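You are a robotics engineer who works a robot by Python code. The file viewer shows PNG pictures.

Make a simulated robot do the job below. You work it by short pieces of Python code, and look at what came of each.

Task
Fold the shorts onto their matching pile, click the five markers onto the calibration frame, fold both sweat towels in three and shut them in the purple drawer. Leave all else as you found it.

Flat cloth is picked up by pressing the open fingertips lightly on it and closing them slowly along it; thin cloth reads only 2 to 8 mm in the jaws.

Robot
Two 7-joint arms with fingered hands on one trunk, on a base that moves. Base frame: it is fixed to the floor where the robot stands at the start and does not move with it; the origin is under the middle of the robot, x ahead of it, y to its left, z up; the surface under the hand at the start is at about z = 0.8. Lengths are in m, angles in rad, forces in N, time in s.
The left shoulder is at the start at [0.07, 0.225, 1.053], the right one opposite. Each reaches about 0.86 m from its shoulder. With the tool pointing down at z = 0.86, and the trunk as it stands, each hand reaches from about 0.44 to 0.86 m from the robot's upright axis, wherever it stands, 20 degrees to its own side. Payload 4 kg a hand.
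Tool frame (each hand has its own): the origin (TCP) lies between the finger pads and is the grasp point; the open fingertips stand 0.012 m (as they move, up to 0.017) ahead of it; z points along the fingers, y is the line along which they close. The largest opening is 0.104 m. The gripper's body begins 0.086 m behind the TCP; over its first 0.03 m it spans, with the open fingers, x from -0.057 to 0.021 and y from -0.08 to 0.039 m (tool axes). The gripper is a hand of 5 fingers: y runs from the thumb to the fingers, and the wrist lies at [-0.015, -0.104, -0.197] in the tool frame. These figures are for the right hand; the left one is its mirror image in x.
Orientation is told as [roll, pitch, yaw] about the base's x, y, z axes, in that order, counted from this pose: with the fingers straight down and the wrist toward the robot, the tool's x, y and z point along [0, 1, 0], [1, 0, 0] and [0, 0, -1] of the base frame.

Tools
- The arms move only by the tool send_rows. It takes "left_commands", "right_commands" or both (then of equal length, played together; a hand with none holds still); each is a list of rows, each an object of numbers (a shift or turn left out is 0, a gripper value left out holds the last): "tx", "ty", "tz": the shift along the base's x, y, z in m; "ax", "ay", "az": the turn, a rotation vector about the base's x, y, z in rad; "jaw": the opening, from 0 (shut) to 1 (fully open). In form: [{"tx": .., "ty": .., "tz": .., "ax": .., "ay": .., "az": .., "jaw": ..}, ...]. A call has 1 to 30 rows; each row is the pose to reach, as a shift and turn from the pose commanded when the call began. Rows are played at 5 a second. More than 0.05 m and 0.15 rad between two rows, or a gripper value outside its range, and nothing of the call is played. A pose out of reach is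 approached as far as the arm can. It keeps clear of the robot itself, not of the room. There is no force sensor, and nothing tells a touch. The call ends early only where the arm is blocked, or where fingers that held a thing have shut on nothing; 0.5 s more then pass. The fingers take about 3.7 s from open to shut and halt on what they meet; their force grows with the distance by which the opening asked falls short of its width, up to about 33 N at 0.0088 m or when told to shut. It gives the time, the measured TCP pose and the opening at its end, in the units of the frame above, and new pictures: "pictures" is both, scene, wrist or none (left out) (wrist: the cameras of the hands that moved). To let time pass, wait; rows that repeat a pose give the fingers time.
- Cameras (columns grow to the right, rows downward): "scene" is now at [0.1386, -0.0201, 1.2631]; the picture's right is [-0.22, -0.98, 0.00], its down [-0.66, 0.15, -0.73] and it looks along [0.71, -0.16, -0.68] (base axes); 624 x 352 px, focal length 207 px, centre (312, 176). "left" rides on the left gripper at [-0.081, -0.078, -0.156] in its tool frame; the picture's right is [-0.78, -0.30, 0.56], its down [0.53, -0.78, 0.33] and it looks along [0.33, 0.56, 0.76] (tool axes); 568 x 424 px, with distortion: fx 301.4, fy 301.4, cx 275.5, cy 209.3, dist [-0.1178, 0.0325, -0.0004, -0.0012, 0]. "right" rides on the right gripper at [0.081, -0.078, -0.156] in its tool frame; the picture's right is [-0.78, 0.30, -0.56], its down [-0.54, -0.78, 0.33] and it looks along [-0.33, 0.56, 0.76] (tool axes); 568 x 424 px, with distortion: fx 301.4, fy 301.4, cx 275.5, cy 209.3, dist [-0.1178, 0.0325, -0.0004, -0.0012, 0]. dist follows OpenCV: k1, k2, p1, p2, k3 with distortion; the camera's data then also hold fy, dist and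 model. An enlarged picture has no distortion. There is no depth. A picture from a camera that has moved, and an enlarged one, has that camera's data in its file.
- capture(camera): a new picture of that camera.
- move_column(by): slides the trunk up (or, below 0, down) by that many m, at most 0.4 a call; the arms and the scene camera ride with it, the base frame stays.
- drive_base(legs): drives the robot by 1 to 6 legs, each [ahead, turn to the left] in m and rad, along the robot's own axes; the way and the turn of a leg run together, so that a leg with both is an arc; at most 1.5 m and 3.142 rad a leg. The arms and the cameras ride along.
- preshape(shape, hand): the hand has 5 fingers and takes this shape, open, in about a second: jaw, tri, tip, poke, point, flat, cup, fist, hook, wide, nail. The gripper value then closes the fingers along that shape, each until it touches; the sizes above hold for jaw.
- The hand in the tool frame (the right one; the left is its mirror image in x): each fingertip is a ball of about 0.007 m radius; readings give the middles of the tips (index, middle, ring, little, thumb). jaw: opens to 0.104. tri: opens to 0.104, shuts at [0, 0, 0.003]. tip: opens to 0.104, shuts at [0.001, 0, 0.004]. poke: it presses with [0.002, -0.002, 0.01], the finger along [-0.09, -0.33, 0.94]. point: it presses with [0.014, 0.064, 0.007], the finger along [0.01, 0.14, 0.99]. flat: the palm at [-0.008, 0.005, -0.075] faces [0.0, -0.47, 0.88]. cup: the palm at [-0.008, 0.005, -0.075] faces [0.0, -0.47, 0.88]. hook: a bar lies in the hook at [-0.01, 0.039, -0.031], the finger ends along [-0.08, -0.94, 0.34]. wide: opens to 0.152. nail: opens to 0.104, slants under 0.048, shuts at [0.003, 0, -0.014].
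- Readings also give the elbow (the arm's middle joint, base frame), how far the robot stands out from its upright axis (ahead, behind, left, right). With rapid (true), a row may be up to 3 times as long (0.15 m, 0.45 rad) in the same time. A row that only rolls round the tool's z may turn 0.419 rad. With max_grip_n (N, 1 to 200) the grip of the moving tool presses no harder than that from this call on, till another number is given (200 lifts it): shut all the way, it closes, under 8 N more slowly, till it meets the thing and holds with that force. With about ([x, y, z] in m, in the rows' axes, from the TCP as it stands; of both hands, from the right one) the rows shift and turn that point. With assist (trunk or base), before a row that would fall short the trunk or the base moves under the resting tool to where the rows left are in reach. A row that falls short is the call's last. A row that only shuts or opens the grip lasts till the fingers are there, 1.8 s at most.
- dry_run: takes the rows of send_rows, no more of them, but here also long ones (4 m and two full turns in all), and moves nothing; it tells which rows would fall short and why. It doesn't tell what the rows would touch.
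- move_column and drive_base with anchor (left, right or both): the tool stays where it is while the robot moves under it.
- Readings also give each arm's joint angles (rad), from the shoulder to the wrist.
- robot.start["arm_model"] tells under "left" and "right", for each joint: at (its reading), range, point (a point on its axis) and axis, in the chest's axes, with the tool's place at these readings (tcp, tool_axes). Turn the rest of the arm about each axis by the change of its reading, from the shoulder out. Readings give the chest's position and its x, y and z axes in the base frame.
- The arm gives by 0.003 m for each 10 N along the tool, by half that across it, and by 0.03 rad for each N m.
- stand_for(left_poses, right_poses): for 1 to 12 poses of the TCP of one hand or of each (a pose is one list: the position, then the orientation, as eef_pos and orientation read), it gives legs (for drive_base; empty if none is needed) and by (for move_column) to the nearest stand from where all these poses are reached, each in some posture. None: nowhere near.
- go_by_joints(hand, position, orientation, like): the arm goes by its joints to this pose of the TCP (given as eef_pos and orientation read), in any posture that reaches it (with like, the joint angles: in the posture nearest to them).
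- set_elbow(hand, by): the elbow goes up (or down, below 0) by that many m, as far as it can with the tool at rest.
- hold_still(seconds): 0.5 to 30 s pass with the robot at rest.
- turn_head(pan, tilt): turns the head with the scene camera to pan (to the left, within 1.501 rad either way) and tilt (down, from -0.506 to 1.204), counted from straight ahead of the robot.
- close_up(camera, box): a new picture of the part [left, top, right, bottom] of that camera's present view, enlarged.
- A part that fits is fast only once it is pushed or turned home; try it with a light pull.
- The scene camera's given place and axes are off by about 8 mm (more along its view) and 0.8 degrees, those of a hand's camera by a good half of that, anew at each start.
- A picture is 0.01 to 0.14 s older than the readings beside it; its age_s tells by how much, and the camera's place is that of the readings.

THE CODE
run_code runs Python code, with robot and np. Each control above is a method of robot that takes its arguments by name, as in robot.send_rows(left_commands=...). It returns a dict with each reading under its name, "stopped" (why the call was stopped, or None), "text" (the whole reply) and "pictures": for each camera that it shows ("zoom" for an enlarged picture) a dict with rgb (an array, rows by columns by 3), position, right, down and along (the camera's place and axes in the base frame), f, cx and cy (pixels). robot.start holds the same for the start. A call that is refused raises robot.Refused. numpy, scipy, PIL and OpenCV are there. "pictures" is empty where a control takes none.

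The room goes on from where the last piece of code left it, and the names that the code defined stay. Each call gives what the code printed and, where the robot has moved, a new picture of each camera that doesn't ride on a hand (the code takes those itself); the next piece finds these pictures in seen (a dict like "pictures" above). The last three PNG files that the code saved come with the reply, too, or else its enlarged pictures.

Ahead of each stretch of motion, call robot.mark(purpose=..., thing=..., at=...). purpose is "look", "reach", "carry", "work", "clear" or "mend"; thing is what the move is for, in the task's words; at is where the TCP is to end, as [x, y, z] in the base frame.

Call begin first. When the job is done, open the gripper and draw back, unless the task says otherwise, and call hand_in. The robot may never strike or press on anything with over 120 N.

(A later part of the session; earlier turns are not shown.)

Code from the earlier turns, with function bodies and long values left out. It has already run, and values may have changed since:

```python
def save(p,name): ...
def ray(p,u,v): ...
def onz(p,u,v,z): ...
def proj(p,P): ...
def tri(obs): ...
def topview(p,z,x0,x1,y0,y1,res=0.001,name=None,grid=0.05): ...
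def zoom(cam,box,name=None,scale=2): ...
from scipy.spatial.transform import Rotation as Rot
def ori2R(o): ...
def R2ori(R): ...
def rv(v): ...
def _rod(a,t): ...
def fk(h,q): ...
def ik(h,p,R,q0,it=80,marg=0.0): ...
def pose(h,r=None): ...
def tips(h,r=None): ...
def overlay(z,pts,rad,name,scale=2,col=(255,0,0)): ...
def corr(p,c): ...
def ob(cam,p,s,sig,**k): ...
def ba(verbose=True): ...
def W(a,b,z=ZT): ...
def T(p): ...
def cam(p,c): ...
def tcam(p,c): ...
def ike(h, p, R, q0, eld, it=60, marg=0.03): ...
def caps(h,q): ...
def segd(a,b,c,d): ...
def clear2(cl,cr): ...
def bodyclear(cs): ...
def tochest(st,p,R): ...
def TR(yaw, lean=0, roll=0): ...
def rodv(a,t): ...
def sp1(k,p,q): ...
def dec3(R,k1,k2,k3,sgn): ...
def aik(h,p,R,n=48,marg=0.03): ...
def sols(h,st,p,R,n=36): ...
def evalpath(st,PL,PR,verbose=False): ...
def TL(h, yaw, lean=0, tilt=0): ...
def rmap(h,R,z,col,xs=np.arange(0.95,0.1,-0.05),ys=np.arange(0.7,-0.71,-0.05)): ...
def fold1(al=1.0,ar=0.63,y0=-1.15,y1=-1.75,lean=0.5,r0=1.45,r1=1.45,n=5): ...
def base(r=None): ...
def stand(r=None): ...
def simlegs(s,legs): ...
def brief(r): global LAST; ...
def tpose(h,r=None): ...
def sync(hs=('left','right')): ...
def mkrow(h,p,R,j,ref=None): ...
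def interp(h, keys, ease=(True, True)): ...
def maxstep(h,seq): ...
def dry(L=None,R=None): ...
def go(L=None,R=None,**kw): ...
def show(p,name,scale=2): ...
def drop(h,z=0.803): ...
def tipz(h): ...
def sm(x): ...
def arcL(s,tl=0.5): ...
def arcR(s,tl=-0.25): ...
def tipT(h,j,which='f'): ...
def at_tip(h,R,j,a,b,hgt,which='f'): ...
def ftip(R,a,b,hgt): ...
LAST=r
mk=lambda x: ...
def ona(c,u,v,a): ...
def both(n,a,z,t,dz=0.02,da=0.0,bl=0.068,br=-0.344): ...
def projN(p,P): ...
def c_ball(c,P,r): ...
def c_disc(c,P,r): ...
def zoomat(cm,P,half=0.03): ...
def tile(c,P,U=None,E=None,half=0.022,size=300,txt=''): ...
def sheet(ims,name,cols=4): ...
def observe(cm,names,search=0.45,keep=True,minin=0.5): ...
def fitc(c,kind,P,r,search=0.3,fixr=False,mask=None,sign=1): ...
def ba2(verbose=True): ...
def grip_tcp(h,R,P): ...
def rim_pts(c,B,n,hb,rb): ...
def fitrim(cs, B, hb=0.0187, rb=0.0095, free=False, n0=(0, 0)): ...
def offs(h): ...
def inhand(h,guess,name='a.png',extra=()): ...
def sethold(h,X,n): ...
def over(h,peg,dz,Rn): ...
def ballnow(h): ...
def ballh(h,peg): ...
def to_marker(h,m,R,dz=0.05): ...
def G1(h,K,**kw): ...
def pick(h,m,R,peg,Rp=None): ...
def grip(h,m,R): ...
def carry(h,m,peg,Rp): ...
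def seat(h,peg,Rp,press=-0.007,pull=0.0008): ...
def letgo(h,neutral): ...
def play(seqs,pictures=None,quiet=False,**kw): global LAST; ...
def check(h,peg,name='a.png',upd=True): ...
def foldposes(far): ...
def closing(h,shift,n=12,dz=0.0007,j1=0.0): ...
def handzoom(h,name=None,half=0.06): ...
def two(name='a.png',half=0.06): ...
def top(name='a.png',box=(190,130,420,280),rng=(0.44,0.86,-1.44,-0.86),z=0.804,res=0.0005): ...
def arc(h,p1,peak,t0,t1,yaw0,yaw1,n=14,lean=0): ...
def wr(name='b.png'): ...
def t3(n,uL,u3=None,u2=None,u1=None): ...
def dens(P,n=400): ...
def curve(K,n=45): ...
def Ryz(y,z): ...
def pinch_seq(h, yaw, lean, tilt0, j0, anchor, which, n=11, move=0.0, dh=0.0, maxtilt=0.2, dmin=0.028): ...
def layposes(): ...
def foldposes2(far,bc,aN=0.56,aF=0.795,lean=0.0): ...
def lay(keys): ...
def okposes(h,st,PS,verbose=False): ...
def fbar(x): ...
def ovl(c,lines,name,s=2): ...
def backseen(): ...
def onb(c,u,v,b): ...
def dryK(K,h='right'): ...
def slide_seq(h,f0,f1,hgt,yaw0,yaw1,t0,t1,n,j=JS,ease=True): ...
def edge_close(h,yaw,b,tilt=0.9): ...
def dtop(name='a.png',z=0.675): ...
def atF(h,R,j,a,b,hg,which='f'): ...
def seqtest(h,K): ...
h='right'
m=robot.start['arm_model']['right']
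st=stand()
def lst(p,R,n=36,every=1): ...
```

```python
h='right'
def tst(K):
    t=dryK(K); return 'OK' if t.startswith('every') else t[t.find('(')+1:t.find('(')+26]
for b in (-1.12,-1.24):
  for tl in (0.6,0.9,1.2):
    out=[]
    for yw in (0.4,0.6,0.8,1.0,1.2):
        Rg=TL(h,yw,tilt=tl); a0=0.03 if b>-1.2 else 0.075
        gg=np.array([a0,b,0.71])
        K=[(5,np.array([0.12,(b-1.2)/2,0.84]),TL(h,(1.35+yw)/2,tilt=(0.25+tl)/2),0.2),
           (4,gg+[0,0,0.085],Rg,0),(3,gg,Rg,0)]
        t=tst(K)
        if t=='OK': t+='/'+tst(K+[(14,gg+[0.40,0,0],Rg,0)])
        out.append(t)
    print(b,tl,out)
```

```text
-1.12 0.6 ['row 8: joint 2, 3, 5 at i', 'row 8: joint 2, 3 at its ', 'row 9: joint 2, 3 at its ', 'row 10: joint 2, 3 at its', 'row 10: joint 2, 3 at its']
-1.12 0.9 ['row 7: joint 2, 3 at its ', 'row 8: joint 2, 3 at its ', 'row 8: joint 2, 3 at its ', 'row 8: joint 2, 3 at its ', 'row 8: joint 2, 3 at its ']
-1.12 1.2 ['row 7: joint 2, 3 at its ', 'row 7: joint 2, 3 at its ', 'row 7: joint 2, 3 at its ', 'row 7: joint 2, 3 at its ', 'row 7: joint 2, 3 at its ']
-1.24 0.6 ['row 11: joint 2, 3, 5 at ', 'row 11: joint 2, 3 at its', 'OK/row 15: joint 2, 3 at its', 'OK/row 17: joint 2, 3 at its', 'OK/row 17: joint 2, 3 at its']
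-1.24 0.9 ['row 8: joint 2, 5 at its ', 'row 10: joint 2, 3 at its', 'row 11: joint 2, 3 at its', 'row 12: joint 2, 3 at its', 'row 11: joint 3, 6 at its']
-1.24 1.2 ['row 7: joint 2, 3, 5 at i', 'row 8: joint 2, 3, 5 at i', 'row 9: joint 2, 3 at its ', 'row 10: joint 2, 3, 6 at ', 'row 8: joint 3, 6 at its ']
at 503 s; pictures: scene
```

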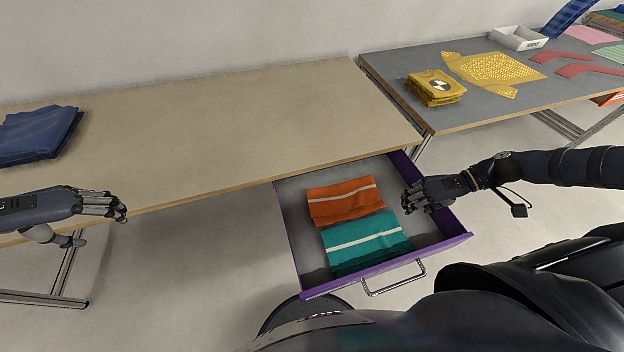

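```python
from scipy.spatial.transform import Slerp
h='right'; p0,R0=tpose(h)
def mid(Ra,Rb,s): return Slerp([0,1],Rot.from_matrix([Ra,Rb]))(s).as_matrix()
for b in (-1.12,-1.26):
  for tl in (0.1,0.35,0.6):
    out=[]
    for ln in (-0.6,-0.9,-1.2,-1.5):
        Rg=TL(h,0,lean=ln,tilt=tl); a0=0.0 if b>-1.2 else 0.05
        gg=np.array([a0,b,0.72])
        K=[(5,np.array([0.11,(b-1.2)/2,0.85]),mid(R0,Rg,0.45),0.2),
           (5,gg+[0,0,0.10],mid(R0,Rg,0.85),0),(3,gg,Rg,0)]
        t=tst(K)
        if t=='OK': t+='/'+tst(K+[(14,gg+[0.40,0,0],Rg,0)])
        out.append(t)
    print(b,tl,out)
for ln,tl in((-0.9,0.35),(-1.3,0.35),(-1.5,0.1)):
    print(ln,tl); lst([0.06,-1.26,0.72],TL(h,0,lean=ln,tilt=tl),every=2)
```

```text
-1.12 0.1 ['row 11: joint 2, 3 at its', 'row 11: joint 2, 3 at its', 'row 11: joint 2, 3 at its', 'row 9: joint 2, 3 at its ']
-1.12 0.35 ['row 9: joint 2, 3, 5 at i', 'row 10: joint 2, 3 at its', 'row 9: joint 2, 3 at its ', 'row 8: joint 2, 3 at its ']
-1.12 0.6 ['row 8: joint 2, 5 at its ', 'row 8: joint 2, 3, 5 at i', 'row 8: joint 2, 3 at its ', 'row 8: joint 2, 3 at its ']
-1.26 0.1 ['OK/row 20: joint 2, 3 at its', 'OK/row 20: joint 2, 3 at its', 'OK/row 19: joint 2, 3 at its', 'OK/row 19: joint 1, 2, 3 at ']
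-1.26 0.35 ['row 13: joint 2, 3 at its', 'row 13: joint 2, 3 at its', 'row 12: joint 2, 3 at its', 'row 12: joint 2, 3 at its']
-1.26 0.6 ['row 10: joint 2, 5 at its', 'row 11: joint 2, 5 at its', 'row 11: joint 2, 3, 5 at ', 'row 11: joint 2, 3, 5 at ']
-0.9 0.35
    [ 0.46  1.4  -2.33  1.39 -1.94 -1.5  -2.25] [ 0.09 -0.55 -0.07]
    [-0.84  1.39 -0.76  1.39 -2.23 -1.3  -2.13] [ 0.02 -0.55 -0.06]
    [-1.06  0.67  0.44  1.39  2.77 -1.08 -1.33] [-0.14 -0.44 -0.14]
    [-0.93  0.48  0.65  1.39  2.41 -1.2  -1.11] [-0.15 -0.39 -0.18]
    [-0.77  0.32  0.86  1.39  2.11 -1.37 -0.96] [-0.13 -0.34 -0.23]
    [-0.58  0.2   1.08  1.39  1.83 -1.59 -0.87] [-0.1  -0.31 -0.27]
    [-0.38  0.12  1.33  1.39  1.57 -1.81 -0.84] [-0.05 -0.28 -0.3 ]
    [ 2.93  1.71  1.62  1.39 -2.08 -1.39 -2.2 ] [ 0.06 -0.55 -0.06]
-1.3 0.35
    [ 0.33  1.17 -2.35  1.06 -1.86 -1.82 -1.82] [ 0.1  -0.52 -0.14]
    [-0.1   1.24 -1.64  1.06 -2.14 -1.66 -1.74] [ 0.06 -0.53 -0.13]
    [-0.57  1.19 -0.89  1.06 -2.44 -1.52 -1.62] [ 0.01 -0.53 -0.12]
    [-0.8   1.05 -0.38  1.06 -2.75 -1.43 -1.47] [-0.04 -0.51 -0.13]
    [-0.75  0.55  0.52  1.06  2.55 -1.48 -0.94] [-0.11 -0.41 -0.21]
    [-0.64  0.42  0.77  1.06  2.25 -1.6  -0.81] [-0.09 -0.37 -0.25]
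    [-0.49  0.31  1.02  1.06  1.96 -1.76 -0.71] [-0.07 -0.34 -0.28]
    [-0.33  0.24  1.28  1.06  1.67 -1.94 -0.67] [-0.03 -0.32 -0.3 ]
    [ 2.57  1.96  2.25  1.06 -2.44 -1.52 -1.62] [ 0.01 -0.53 -0.12]
-1.5 0.1
    [ 0.25  1.04 -2.26  0.71 -2.02 -1.96 -1.5 ] [ 0.1  -0.5  -0.18]
    [ 0.04  1.09 -1.74  0.71 -2.32 -1.86 -1.43] [ 0.07 -0.51 -0.17]
    [-0.21  1.07 -1.19  0.71 -2.62 -1.78 -1.33] [ 0.04 -0.51 -0.17]
    [-0.51  0.79  0.05  0.71  2.74 -1.76 -0.96] [-0.03 -0.46 -0.21]
    [-0.48  0.67  0.36  0.71  2.44 -1.83 -0.85] [-0.03 -0.44 -0.23]
    [-0.41  0.57  0.65  0.71  2.14 -1.92 -0.76] [-0.02 -0.41 -0.25]
    [ 2.93  2.07  1.95  0.71 -2.62 -1.78 -1.33] [ 0.04 -0.51 -0.17]
at 503 s; pictures: scene
```

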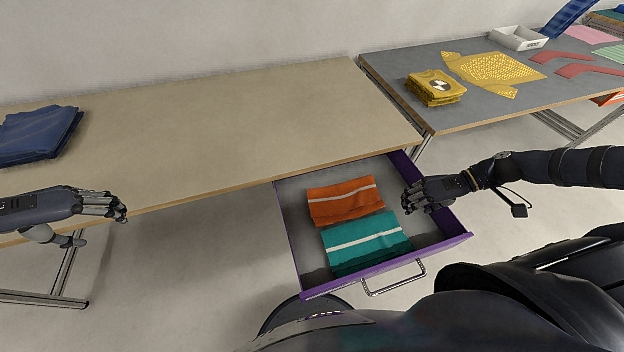

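```python
h='right'; st=stand(); q_now=np.array(LAST['right_joint angles'])
Rz=rv([0,0,st[2]]); oc=np.array([st[0],st[1],1.053+st[3]])
def fkT(q):
    p,R,P,A=fk('right',q); return Rz@p+oc,Rz@R,(Rz@P.T).T+oc
print(np.round(fkT(q_now)[0],3),tpose(h)[0])
HP=np.array([[x,y,z] for x in(-0.058,0.024) for y,z in((-0.04,0.011),(0.045,0.011),(0.06,-0.04),(0.045,-0.09),(-0.06,-0.05),(-0.07,-0.13))]+[[0.081+dx,-0.078+dy,-0.156+dz] for dx in(-.025,.025) for dy in(-.025,.025) for dz in(-.025,.025)])
def boxd(P,lo,hi): return np.linalg.norm(np.maximum(0,np.maximum(np.array(lo)-P,P-np.array(hi))),axis=-1)
def clr(p,R,da=0):
    P=p+HP@R.T
    return min(boxd(P,[0.107+da,-1.365,0.65],[0.56+da,-0.815,0.768]).min(),boxd(P,[0.055+da,-1.185,0.714],[0.107+da,-0.995,0.73]).min())
for ln,tl,pp in((-0.9,0.35,[0.02,-1.27,0.81]),(-0.9,0.15,[0.02,-1.27,0.81]),(-1.1,0.2,[0.01,-1.27,0.80]),(-0.9,0.2,[0.02,-1.27,0.76])):
    Rg=TL(h,0,lean=ln,tilt=tl); pc,Rc=tochest(st,pp,Rg); Q,E,d=aik(h,pc,Rc,36)
    ok=(Q[:,5]<0.05)&(Q[:,4]>1)&(Q[:,1]<1.35)&(Q[:,2]<1.5)
    print(ln,tl,pp)
    for q,e in zip(Q[ok],E[ok]):
        tr=[fkT(q_now+(q-q_now)*s) for s in np.linspace(0,1,21)]
        print('  ',np.round(q,2),np.round(e,2),'clr %.3f'%min(clr(t[0],t[1]) for t in tr),'mid',np.round(tr[7][0],2),np.round(tr[14][0],2))
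```

```text
[ 0.204 -1.198  0.826] [ 0.2041 -1.2001  0.8253]
-0.9 0.35 [0.02, -1.27, 0.81]
   [-1.09  0.38  0.93  1.6   2.36 -1.32 -0.92] [-0.19 -0.36 -0.15] clr 0.000 mid [ 0.23 -1.11  0.82] [ 0.19 -1.17  0.82]
   [-0.98  0.31  1.02  1.6   2.23 -1.42 -0.83] [-0.18 -0.34 -0.18] clr 0.000 mid [ 0.24 -1.11  0.84] [ 0.2  -1.17  0.83]
   [-0.87  0.25  1.11  1.6   2.1  -1.52 -0.76] [-0.17 -0.32 -0.21] clr 0.000 mid [ 0.25 -1.11  0.85] [ 0.21 -1.18  0.84]
   [-0.75  0.2   1.21  1.6   1.99 -1.64 -0.7 ] [-0.14 -0.31 -0.24] clr 0.004 mid [ 0.26 -1.11  0.86] [ 0.22 -1.2   0.86]
   [-0.64  0.16  1.32  1.6   1.87 -1.76 -0.65] [-0.12 -0.3  -0.26] clr 0.016 mid [ 0.27 -1.11  0.88] [ 0.23 -1.21  0.88]
   [-0.52  0.14  1.42  1.6   1.76 -1.88 -0.62] [-0.09 -0.29 -0.28] clr 0.019 mid [ 0.28 -1.12  0.9 ] [ 0.23 -1.23  0.9 ]
-0.9 0.15 [0.02, -1.27, 0.81]
   [-1.05  0.45  0.96  1.6   2.21 -1.43 -0.8 ] [-0.17 -0.38 -0.15] clr 0.000 mid [ 0.23 -1.11  0.83] [ 0.18 -1.17  0.82]
   [-0.93  0.39  1.04  1.6   2.09 -1.54 -0.72] [-0.16 -0.37 -0.19] clr 0.000 mid [ 0.24 -1.11  0.84] [ 0.19 -1.18  0.83]
   [-0.82  0.33  1.12  1.6   1.97 -1.66 -0.67] [-0.15 -0.35 -0.22] clr 0.000 mid [ 0.25 -1.12  0.85] [ 0.2  -1.19  0.84]
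   [-0.7   0.28  1.21  1.6   1.86 -1.78 -0.62] [-0.13 -0.34 -0.24] clr 0.007 mid [ 0.26 -1.12  0.87] [ 0.21 -1.2   0.86]
   [-0.58  0.25  1.31  1.6   1.75 -1.9  -0.59] [-0.1  -0.32 -0.27] clr 0.012 mid [ 0.27 -1.12  0.88] [ 0.22 -1.22  0.87]
-1.1 0.2 [0.01, -1.27, 0.8]
   [-1.09  0.56  0.78  1.41  2.48 -1.45 -0.9 ] [-0.16 -0.41 -0.14] clr 0.000 mid [ 0.22 -1.13  0.81] [ 0.16 -1.18  0.8 ]
   [-1.    0.49  0.87  1.41  2.35 -1.53 -0.81] [-0.16 -0.39 -0.16] clr 0.000 mid [ 0.23 -1.13  0.82] [ 0.17 -1.19  0.81]
   [-0.9   0.42  0.96  1.41  2.22 -1.62 -0.73] [-0.15 -0.37 -0.19] clr 0.000 mid [ 0.24 -1.13  0.83] [ 0.18 -1.2   0.82]
   [-0.8   0.36  1.06  1.41  2.09 -1.71 -0.67] [-0.14 -0.36 -0.22] clr 0.000 mid [ 0.25 -1.13  0.85] [ 0.19 -1.21  0.83]
   [-0.7   0.31  1.16  1.41  1.97 -1.82 -0.62] [-0.12 -0.34 -0.24] clr 0.000 mid [ 0.26 -1.14  0.86] [ 0.2  -1.22  0.85]
   [-0.59  0.27  1.26  1.41  1.86 -1.93 -0.57] [-0.1  -0.33 -0.26] clr 0.000 mid [ 0.27 -1.14  0.87] [ 0.21 -1.23  0.86]
-0.9 0.2 [0.02, -1.27, 0.76]
   [-1.09  0.55  0.73  1.46  2.41 -1.28 -1.04] [-0.17 -0.41 -0.14] clr 0.000 mid [ 0.22 -1.13  0.8 ] [ 0.17 -1.18  0.77]
   [-1.    0.47  0.82  1.46  2.26 -1.37 -0.95] [-0.16 -0.39 -0.17] clr 0.000 mid [ 0.23 -1.13  0.81] [ 0.18 -1.18  0.78]
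   [-0.9   0.4   0.92  1.46  2.12 -1.47 -0.88] [-0.16 -0.37 -0.19] clr 0.000 mid [ 0.24 -1.13  0.82] [ 0.19 -1.19  0.79]
   [-0.8   0.34  1.01  1.46  1.99 -1.57 -0.83] [-0.14 -0.35 -0.22] clr 0.000 mid [ 0.25 -1.13  0.83] [ 0.21 -1.2   0.81]
   [-0.7   0.28  1.12  1.46  1.86 -1.69 -0.79] [-0.12 -0.33 -0.24] clr 0.000 mid [ 0.26 -1.13  0.85] [ 0.22 -1.21  0.82]
   [-0.59  0.24  1.22  1.46  1.74 -1.8  -0.76] [-0.1  -0.32 -0.27] clr 0.000 mid [ 0.27 -1.14  0.86] [ 0.22 -1.23  0.84]
   [-0.48  0.2   1.33  1.46  1.62 -1.92 -0.74] [-0.07 -0.31 -0.28] clr 0.000 mid [ 0.28 -1.14  0.88] [ 0.23 -1.25  0.85]
at 503 s; pictures: none, as the robot has not moved
```

```python
import time
h='right'; Rh=TL(h,0,tilt=0.8); gO=np.array([0.065,-1.10,0.717])
tail=[([0.075,-1.125,0.83],TL(h,0.25,tilt=0.8)),(gO-0.035*Rh[:,2]+[0,0,0.004],TL(h,0.08,tilt=0.8)),(gO,Rh),(gO+[0.379,0,0],Rh)]
rng=np.random.default_rng(1); res=[]; t0=time.time()
for i in range(140):
    v=np.array([rng.uniform(0.22,0.45),rng.uniform(-1.25,-0.95),rng.uniform(0.85,0.97)])
    y1,t1,l1=rng.uniform(0.0,1.3),rng.uniform(0.2,1.2),rng.uniform(-0.2,0.7)
    v2=np.array([rng.uniform(0.18,0.35),rng.uniform(-1.2,-1.05),rng.uniform(0.84,0.9)])
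    y2,t2,l2=rng.uniform(-0.2,0.4),rng.uniform(0.4,1.0),rng.uniform(-0.1,0.5)
    t=seqtest(h,[(v,TL(h,y1,lean=l1,tilt=t1)),(v2,TL(h,y2,lean=l2,tilt=t2))]+tail)
    res.append((t,v,y1,t1,l1,v2,y2,t2,l2))
    if time.time()-t0>100: break
print(len(res),time.time()-t0)
from collections import Counter
print(Counter(r[0][r[0].find('(')+1:r[0].find('(')+30] if not r[0].startswith('every') else 'OK' for r in res).most_common(12))
for r in res:
    if r[0].startswith('every'): print([np.round(x,2).tolist() for x in r[1:]])
```

```text
140 54.433348655700684
[('row 1: joint 3, 5 at its end ', 53), ('OK', 35), ('row 1: joint 5 at its end (1 ', 12), ('row 2: joint 4 at its end (1 ', 11), ('row 1: joint 4 at its end (1 ', 7), ('row 2: joint 2, 3 at its end ', 6), ('row 2: joint 3, 5 at its end ', 5), ('row 2: joint 3 at its end (1 ', 2), ('row 1: joint 3, 4 at its end ', 1), ('row 3: joint 2, 3, 5 at its e', 1), ('row 2: joint 2, 3, 5 at its e', 1), ('row 2: joint 1 at its end (1 ', 1)]
[[0.34, -0.96, 0.87], 1.23, 0.51, 0.18, [0.32, -1.14, 0.87], -0.18, 0.85, 0.22]
[[0.44, -1.03, 0.91], 0.36, 0.36, 0.67, [0.27, -1.18, 0.88], 0.27, 0.77, 0.45]
[[0.43, -1.12, 0.92], 0.03, 0.87, 0.63, [0.32, -1.07, 0.88], -0.05, 0.86, 0.03]
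[[0.41, -1.23, 0.95], 0.21, 0.58, 0.09, [0.3, -1.17, 0.86], -0.2, 0.56, 0.15]
[[0.45, -1.18, 0.88], 0.1, 0.46, 0.49, [0.3, -1.18, 0.86], 0.05, 0.8, 0.17]
[[0.44, -1.02, 0.94], 0.99, 0.8, 0.63, [0.3, -1.12, 0.84], 0.09, 0.53, -0.02]
[[0.39, -1.12, 0.88], 1.18, 0.22, 0.07, [0.35, -1.16, 0.89], 0.16, 0.88, 0.28]
[[0.23, -1.19, 0.93], 0.74, 0.36, 0.66, [0.21, -1.12, 0.85], 0.23, 0.57, -0.02]
[[0.32, -1.04, 0.87], 0.5, 0.22, -0.13, [0.22, -1.14, 0.87], 0.33, 0.59, -0.09]
[[0.41, -1.23, 0.86], 1.25, 0.95, 0.1, [0.2, -1.14, 0.86], 0.32, 0.65, -0.05]
[[0.37, -1.04, 0.87], 0.03, 0.27, 0.67, [0.29, -1.06, 0.86], 0.25, 0.44, -0.0]
[[0.28, -1.08, 0.92], 0.65, 0.62, 0.32, [0.34, -1.13, 0.89], -0.17, 0.63, 0.24]
[[0.43, -1.12, 0.88], 0.03, 0.49, 0.5, [0.18, -1.18, 0.86], 0.12, 0.62, 0.43]
[[0.27, -1.24, 0.94], 1.24, 0.43, -0.05, [0.24, -1.19, 0.88], 0.02, 0.74, 0.44]
[[0.4, -0.98, 0.97], 0.48, 0.45, -0.1, [0.25, -1.08, 0.85], 0.31, 0.83, 0.02]
[[0.4, -1.22, 0.96], 0.88, 0.26, 0.55, [0.35, -1.07, 0.84], 0.08, 0.75, 0.43]
[[0.23, -1.22, 0.91], 0.33, 0.49, 0.47, [0.33, -1.07, 0.86], 0.23, 0.91, -0.01]
[[0.27, -1.06, 0.88], 0.25, 0.57, -0.19, [0.25, -1.19, 0.85], -0.07, 0.6, -0.02]
[[0.29, -1.11, 0.93], 0.89, 0.41, 0.34, [0.27, -1.1, 0.85], -0.12, 0.99, 0.39]
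[[0.22, -1.06, 0.88], 1.24, 0.4, 0.08, [0.35, -1.12, 0.9], 0.27, 0.47, 0.03]
[[0.36, -1.15, 0.95], 0.18, 0.66, 0.56, [0.26, -1.11, 0.85], -0.03, 0.97, 0.29]
[[0.34, -1.23, 0.92], 0.33, 0.41, 0.64, [0.29, -1.13, 0.84], 0.02, 0.92, 0.08]
[[0.34, -1.19, 0.88], 0.91, 0.4, 0.3, [0.32, -1.1, 0.88], -0.05, 0.47, -0.08]
[[0.35, -1.14, 0.94], 0.17, 0.57, 0.19, [0.34, -1.1, 0.88], 0.4, 0.54, 0.26]
[[0.27, -0.98, 0.88], 1.27, 0.5, 0.04, [0.24, -1.13, 0.85], -0.04, 0.93, 0.46]
[[0.42, -0.98, 0.97], 0.43, 0.67, 0.69, [0.3, -1.19, 0.89], 0.17, 0.52, 0.11]
[[0.29, -1.24, 0.96], 0.98, 0.58, 0.59, [0.31, -1.13, 0.9], 0.34, 0.67, 0.16]
[[0.25, -1.22, 0.89], 0.28, 0.27, 0.46, [0.34, -1.1, 0.89], 0.32, 0.79, 0.21]
[[0.24, -1.14, 0.9], 0.67, 0.55, 0.46, [0.2, -1.19, 0.86], -0.15, 0.64, 0.25]
[[0.34, -0.99, 0.86], 0.86, 0.35, 0.0, [0.33, -1.19, 0.88], -0.17, 0.71, 0.27]
[[0.4, -1.19, 0.95], 0.73, 0.3, 0.67, [0.25, -1.13, 0.89], 0.38, 0.55, -0.02]
[[0.39, -1.04, 0.85], 1.28, 0.51, 0.47, [0.34, -1.08, 0.87], 0.12, 0.49, 0.13]
[[0.41, -1.05, 0.93], 0.89, 0.55, 0.68, [0.24, -1.17, 0.88], -0.1, 0.99, 0.25]
[[0.25, -1.24, 0.9], 0.28, 0.68, 0.54, [0.33, -1.19, 0.86], -0.02, 0.5, 0.18]
[[0.37, -0.97, 0.94], 0.55, 0.49, -0.06, [0.27, -1.17, 0.85], 0.33, 0.82, 0.22]
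at 503 s; pictures: scene
```

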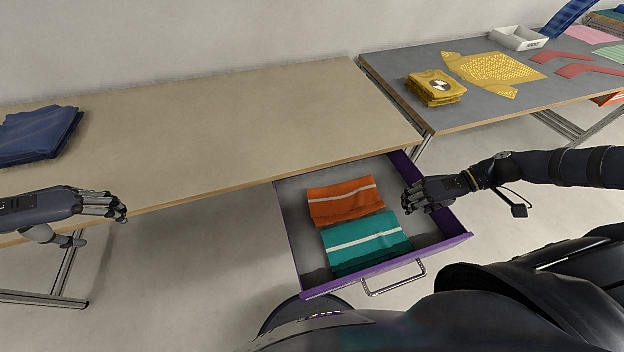

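```python
h='right'; pre=gO-0.035*Rh[:,2]+[0,0,0.004]
best=[]
for a1,z1 in((0.22,0.86),(0.24,0.87),(0.27,0.88)):
  for l1,t1 in((0.2,0.4),(0.35,0.45),(0.45,0.5)):
    for y3 in (0.1,0.25):
        K=[(6,np.array([a1,-1.16,z1]),TL(h,0.7,lean=l1,tilt=t1),0.42),
           (6,np.array([a1-0.035,-1.135,z1-0.01]),TL(h,0.2,lean=l1*0.45,tilt=0.65),0.36),
           (5,np.array([0.075,-1.12,0.825]),TL(h,y3,tilt=0.8),0.36),
           (5,pre,TL(h,y3*0.3,tilt=0.8),0.36)]
        t=tst(K+[(3,gO,Rh,0.36)]); 
        t2=tst(K+[(3,gO,Rh,0.36),(14,gO+[0.379,0,0],Rh,0.36)]) if t=='OK' else ''
        print(a1,z1,l1,t1,y3,t,t2,'clr %.3f'%min(clr(q[0],q[1]) for q in interp(h,K[:3])))
        if t==t2=='OK': best.append(K)
```

```text
0.22 0.86 0.2 0.4 0.1 row 10: joint 3, 5 at its  clr 0.032
0.22 0.86 0.2 0.4 0.25 row 10: joint 3, 5 at its  clr 0.031
0.22 0.86 0.35 0.45 0.1 row 10: joint 3, 5 at its  clr 0.033
0.22 0.86 0.35 0.45 0.25 row 10: joint 3 at its en  clr 0.033
0.22 0.86 0.45 0.5 0.1 row 9: joint 3, 5 at its   clr 0.033
0.22 0.86 0.45 0.5 0.25 row 9: joint 3, 5 at its   clr 0.033
0.24 0.87 0.2 0.4 0.1 row 10: joint 3, 5 at its  clr 0.035
0.24 0.87 0.2 0.4 0.25 row 10: joint 3, 5 at its  clr 0.033
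0.24 0.87 0.35 0.45 0.1 row 10: joint 3, 5 at its  clr 0.034
0.24 0.87 0.35 0.45 0.25 row 10: joint 3, 5 at its  clr 0.034
0.24 0.87 0.45 0.5 0.1 row 9: joint 3, 5 at its   clr 0.034
0.24 0.87 0.45 0.5 0.25 row 9: joint 3, 5 at its   clr 0.034
0.27 0.88 0.2 0.4 0.1 OK OK clr 0.037
0.27 0.88 0.2 0.4 0.25 OK OK clr 0.032
0.27 0.88 0.35 0.45 0.1 OK OK clr 0.037
0.27 0.88 0.35 0.45 0.25 OK OK clr 0.032
0.27 0.88 0.45 0.5 0.1 OK OK clr 0.037
0.27 0.88 0.45 0.5 0.25 OK OK clr 0.033
at 503 s; pictures: scene
```

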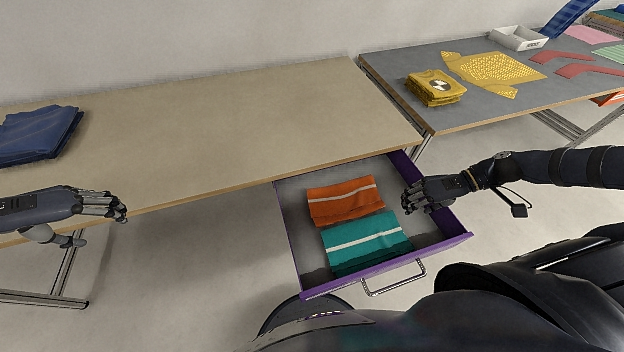

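```python
h='right'
K=[(6,np.array([0.28,-1.155,0.885]),TL(h,0.7,lean=0.25,tilt=0.42),0.42),
   (6,np.array([0.245,-1.135,0.875]),TL(h,0.2,lean=0.12,tilt=0.65),0.36),
   (6,np.array([0.075,-1.12,0.825]),TL(h,0.1,tilt=0.8),0.36),
   (5,pre,TL(h,0.02,tilt=0.8),0.36)]
t=tst(K+[(3,gO,Rh,0.36)]); print(t)
if t=='OK':
    robot.mark(purpose='reach',thing='purple drawer handle',at=W(*gO).tolist())
    go(R=K)
    zr=zoomat('right',np.array([0.062,-1.09,0.722]),0.10); cr=tcam(zr,'right'); show(zr,'a.png')
    zs=zoomat('scene',np.array([0.08,-1.09,0.74]),0.16); show(zs,'b.png'); cs=tcam(zs,'scene')
    for b in(-1.02,-1.06,-1.10,-1.14): print(np.round(np.array(proj(cr,np.array([0.062,b,0.722])))*2),np.round(np.array(proj(cs,np.array([0.062,b,0.722])))*2))
```

```text
OK
t 508.2 stop None base [-0.0848 -0.8027 -0.048 ] col 0.116
 left [ 0.3199 -0.4698  0.9602] ori [ 0.002 -0.105 -1.2  ] gap 0.0619 elbow [-0.   -0.25  1.19] q [ 1.08  1.7  -1.2   2.02  2.22 -0.97 -1.06]
 right [ 0.0388 -1.1002  0.7449] ori [-0.003 -0.801  0.021] gap 0.0374 elbow [-0.04 -1.32  1.  ] q [ 0.05  1.1  -2.11  1.92  1.46  1.91 -0.83]
right joints allow a turn about the tool's z of: [2.443, -1.92]
   right err [-1.1 -0.2 -0.5] mm [-0.002 -0.001 -0.001] gap 0.0374
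[323. 253.] [478. 473.]
[477. 344.] [571. 437.]
[612. 424.] [662. 402.]
[733. 495.] [751. 368.]
at 508 s; pictures: scene, a.png, b.png
```

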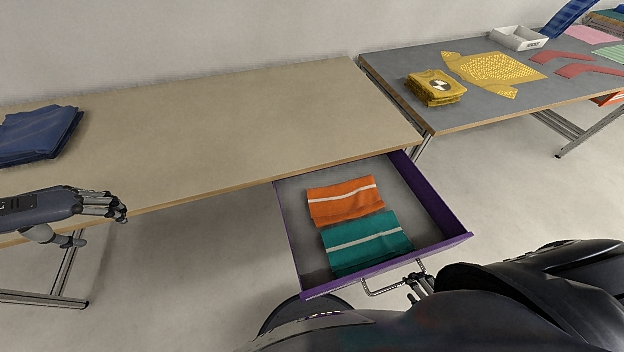

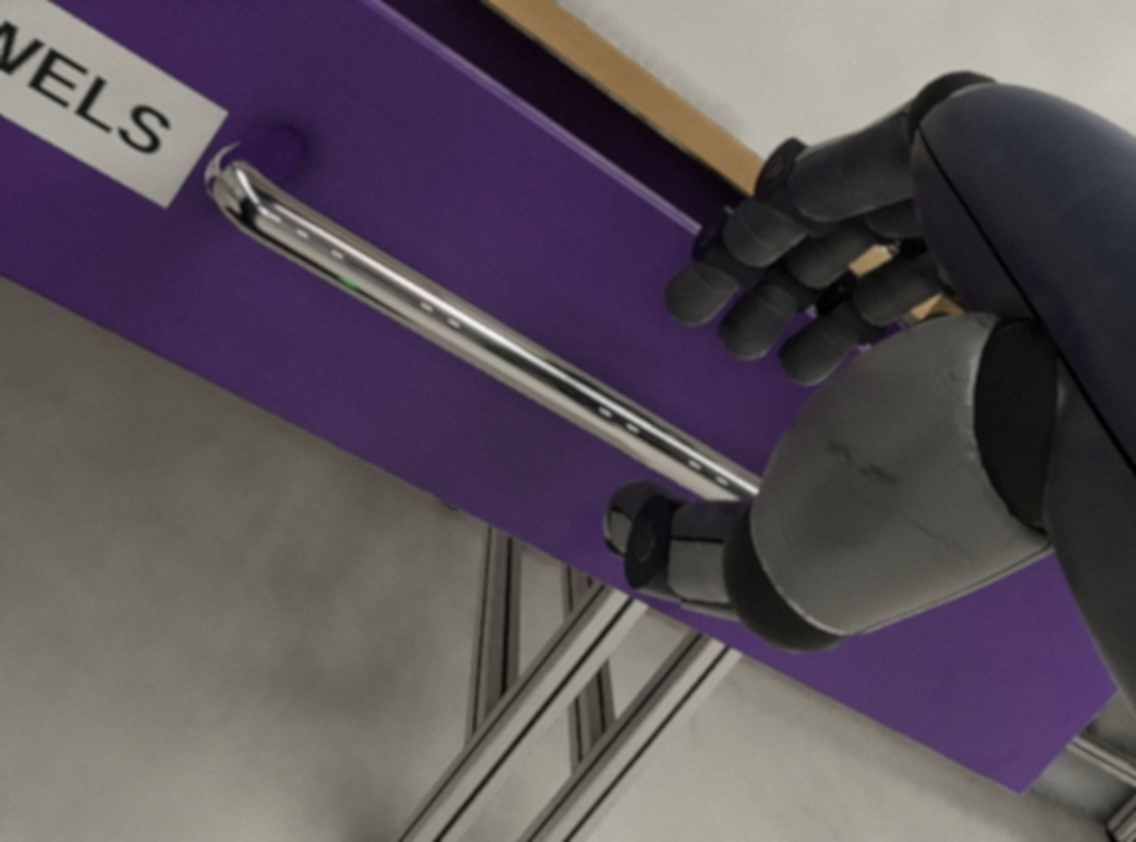

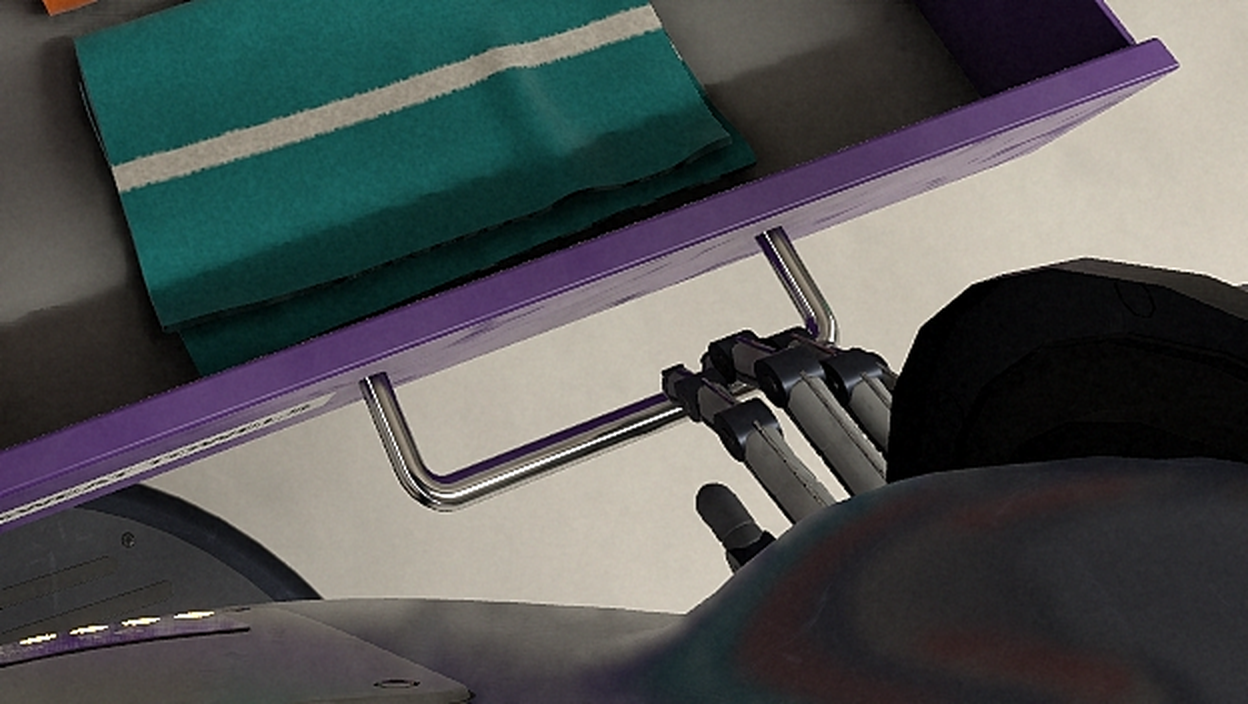

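```python
h='right'; gO=np.array([0.064,-1.095,0.717])
robot.mark(purpose='reach',thing='purple drawer handle',at=W(*gO).tolist())
go(R=[(4,gO,Rh,0.36),(6,gO,Rh,0.0),(1,None,None,None)],max_grip_n=25)
gap=LAST['right_finger_gap']
if 0.006<gap<0.02:
    K=[(2,gO+[0.015,0,0],Rh,0),(16,gO+[0.345,0,0],Rh,0),(4,gO+[0.368,0,0],Rh,0)]
    print(tst(K))
    robot.mark(purpose='work',thing='purple drawer',at=W(*(gO+[0.38,0,0])).tolist())
    go(R=K)
zr=zoomat('right',tpose(h)[0]+[0.02,0.03,0.02],0.12); cr=tcam(zr,'right'); show(zr,'a.png')
zl=zoomat('left',np.array([0.48,-0.85,0.74]),0.10); show(zl,'b.png')
```

```text
t 512.8 stop None base [-0.0848 -0.8027 -0.048 ] col 0.116
 left [ 0.32   -0.4702  0.9603] ori [ 0.002 -0.105 -1.2  ] gap 0.0619 elbow [-0.   -0.25  1.19] q [ 1.08  1.7  -1.2   2.02  2.22 -0.97 -1.06]
 right [ 0.0636 -1.0955  0.7153] ori [-0.007 -0.799  0.006] gap 0.0050 elbow [-0.05 -1.31  0.99] q [-0.03  1.06 -1.92  1.85  1.51  1.8  -0.8 ]
right joints allow a turn about the tool's z of: [2.618, -1.92]
   right err [-0.4 -0.5 -1.7] mm [-0.005  0.001  0.001] gap 0.005
at 513 s; pictures: scene, a.png, b.png
```

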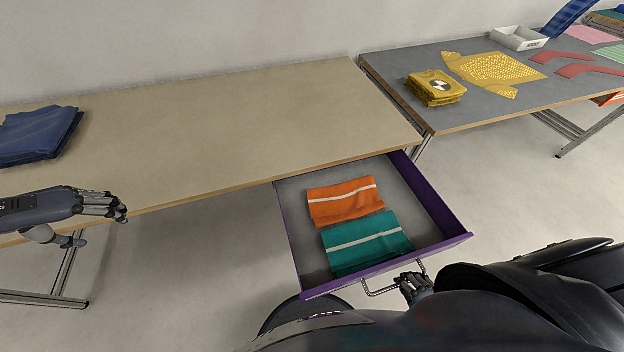

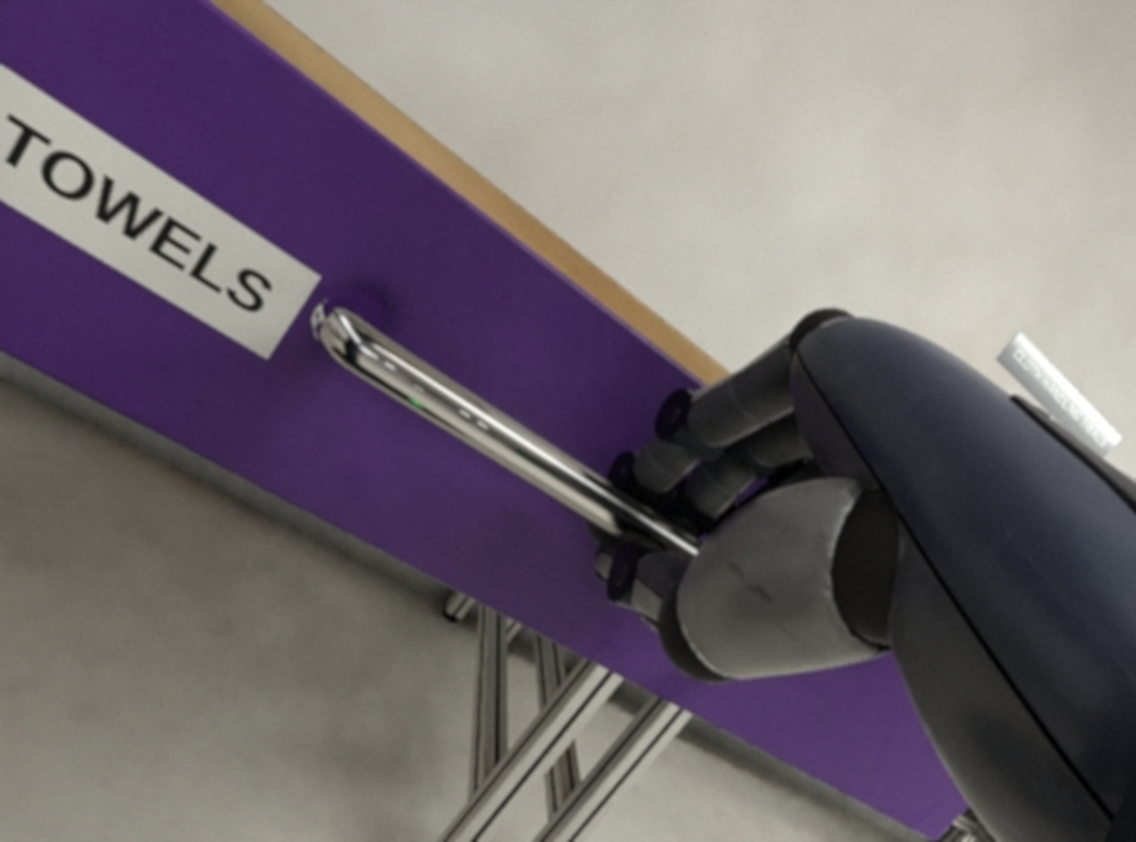

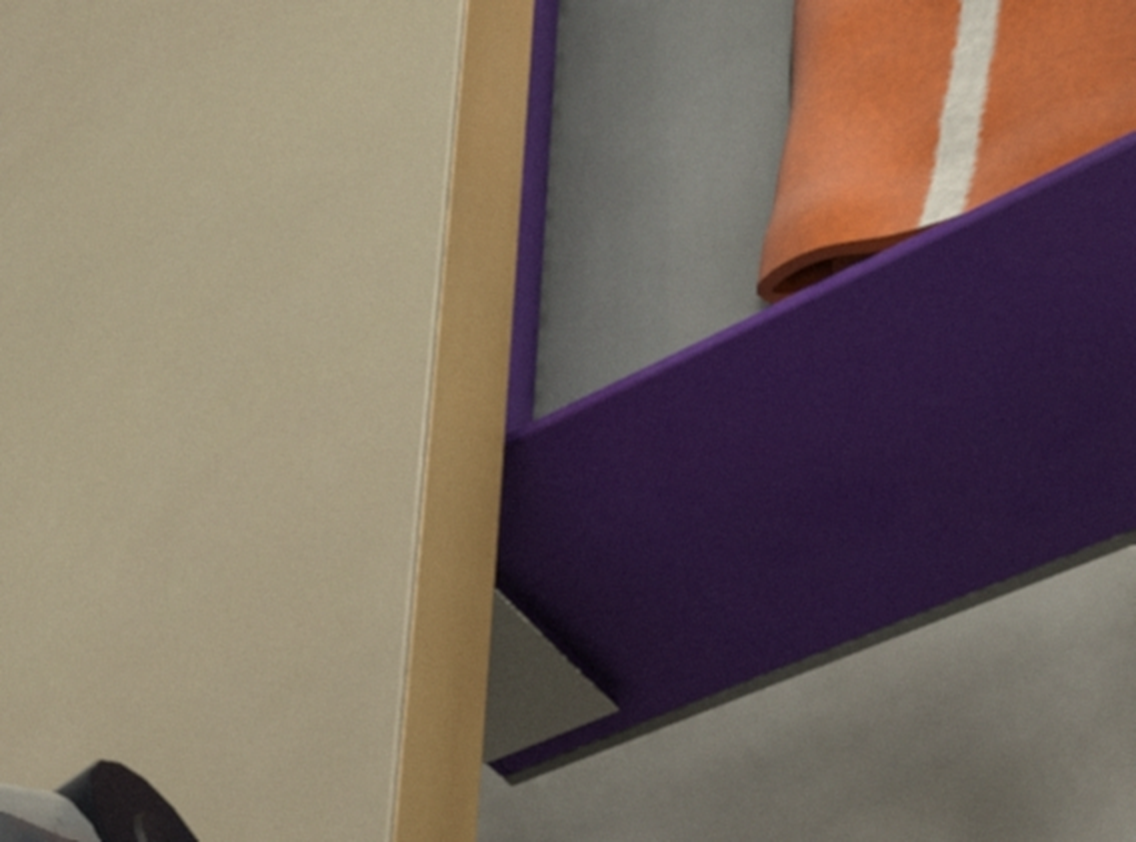

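```python
h='right'
K=[(2,gO+[0.015,0,0],Rh,0),(16,gO+[0.345,0,0],Rh,0),(4,gO+[0.368,0,0],Rh,0)]
t=tst(K); print(t)
if t=='OK':
    robot.mark(purpose='work',thing='purple drawer',at=W(*(gO+[0.38,0,0])).tolist())
    go(R=K)
zr=zoomat('right',tpose(h)[0]+[0.02,0.03,0.02],0.12); cr=tcam(zr,'right'); show(zr,'a.png')
zl=zoomat('left',np.array([0.47,-0.92,0.74]),0.14); show(zl,'b.png'); cl=tcam(zl,'left')
```

```text
OK
t 517.7 stop None base [-0.0848 -0.8027 -0.048 ] col 0.115
 left [ 0.3201 -0.4705  0.9602] ori [ 0.002 -0.105 -1.2  ] gap 0.0619 elbow [-0.   -0.25  1.19] q [ 1.08  1.7  -1.2   2.02  2.22 -0.97 -1.06]
 right [ 0.4301 -1.0951  0.7135] ori [ 0.    -0.798  0.004] gap 0.0007 elbow [ 0.08 -1.29  0.99] q [ 0.57  0.93 -1.6   1.64  2.03  1.04 -0.82]
right joints allow a turn about the tool's z of: [2.793, -2.094]
   right err [-1.9 -0.1 -3.5] mm [-0.     0.002  0.004] gap 0.0007
at 518 s; pictures: scene, a.png, b.png
```

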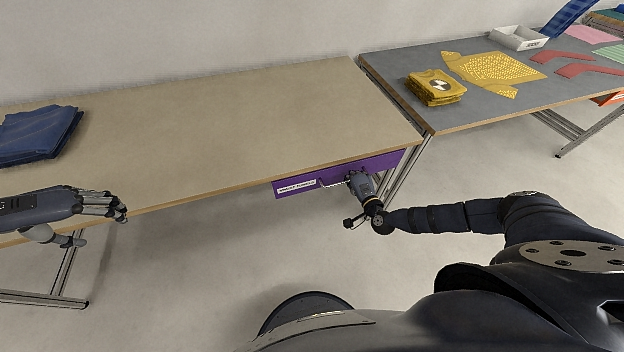

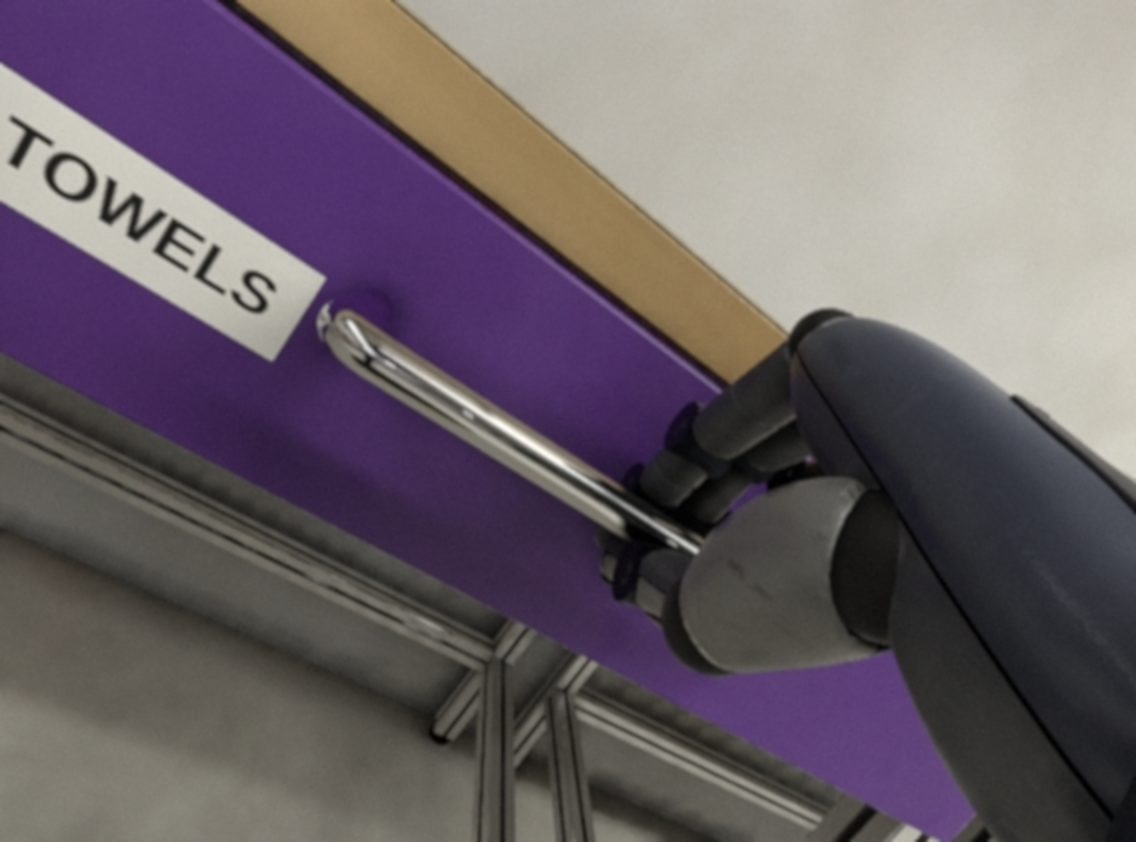

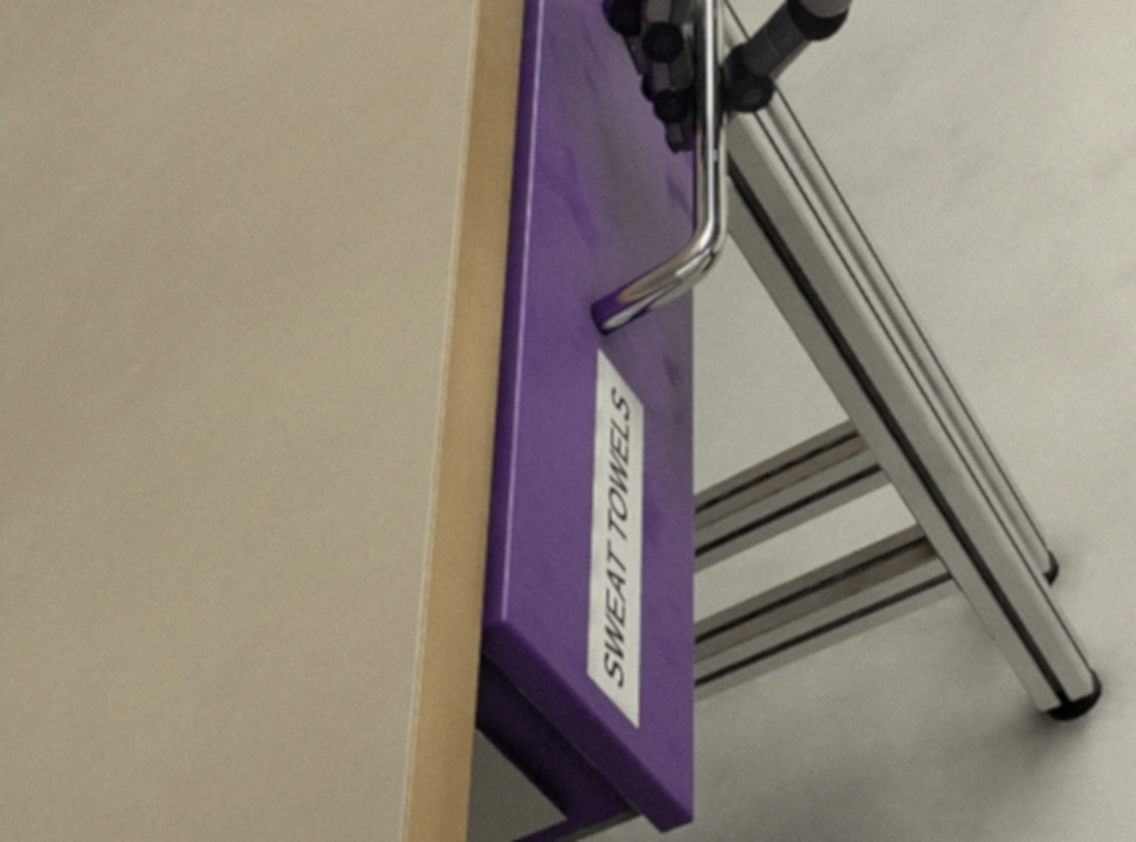

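```python
h='right'
for n,a in ((4,0.4445),(1,0.4475),(1,0.4505),(1,0.4535)):
    go(R=[(n,np.array([a,gO[1],0.7165]),Rh,0)],quiet=True)
    p=tpose(h)[0]; print(a,p,round((p[0]-a)*1000,1),LAST['right_finger_gap'],LAST['stopped'])
    if a-p[0]>0.0042: break
zr=zoomat('right',tpose(h)[0]+[0.02,0.03,0.02],0.12); cr=tcam(zr,'right'); show(zr,'a.png')
zl=zoomat('left',np.array([0.47,-0.92,0.74]),0.14); show(zl,'b.png'); cl=tcam(zl,'left')
```

```text
right err [ 0.8 -0.1 -2.8] mm [-0.     0.002  0.004] gap 0.0007
0.4445 [ 0.4453 -1.0951  0.7137] 0.8 0.0007 None
   right err [ 0.2 -1.  -2.7] mm [0.    0.002 0.   ] gap 0.0007
0.4475 [ 0.4477 -1.096   0.7138] 0.2 0.0007 None
   right err [-2.   0.2 -2.6] mm [-0.     0.002  0.004] gap 0.0007
0.4505 [ 0.4485 -1.0948  0.7139] -2.0 0.0007 None
   right err [-4.1  0.3 -2.9] mm [-0.     0.002  0.002] gap 0.0007
0.4535 [ 0.4494 -1.0947  0.7136] -4.1 0.0007 None
at 521 s; pictures: scene, a.png, b.png
```

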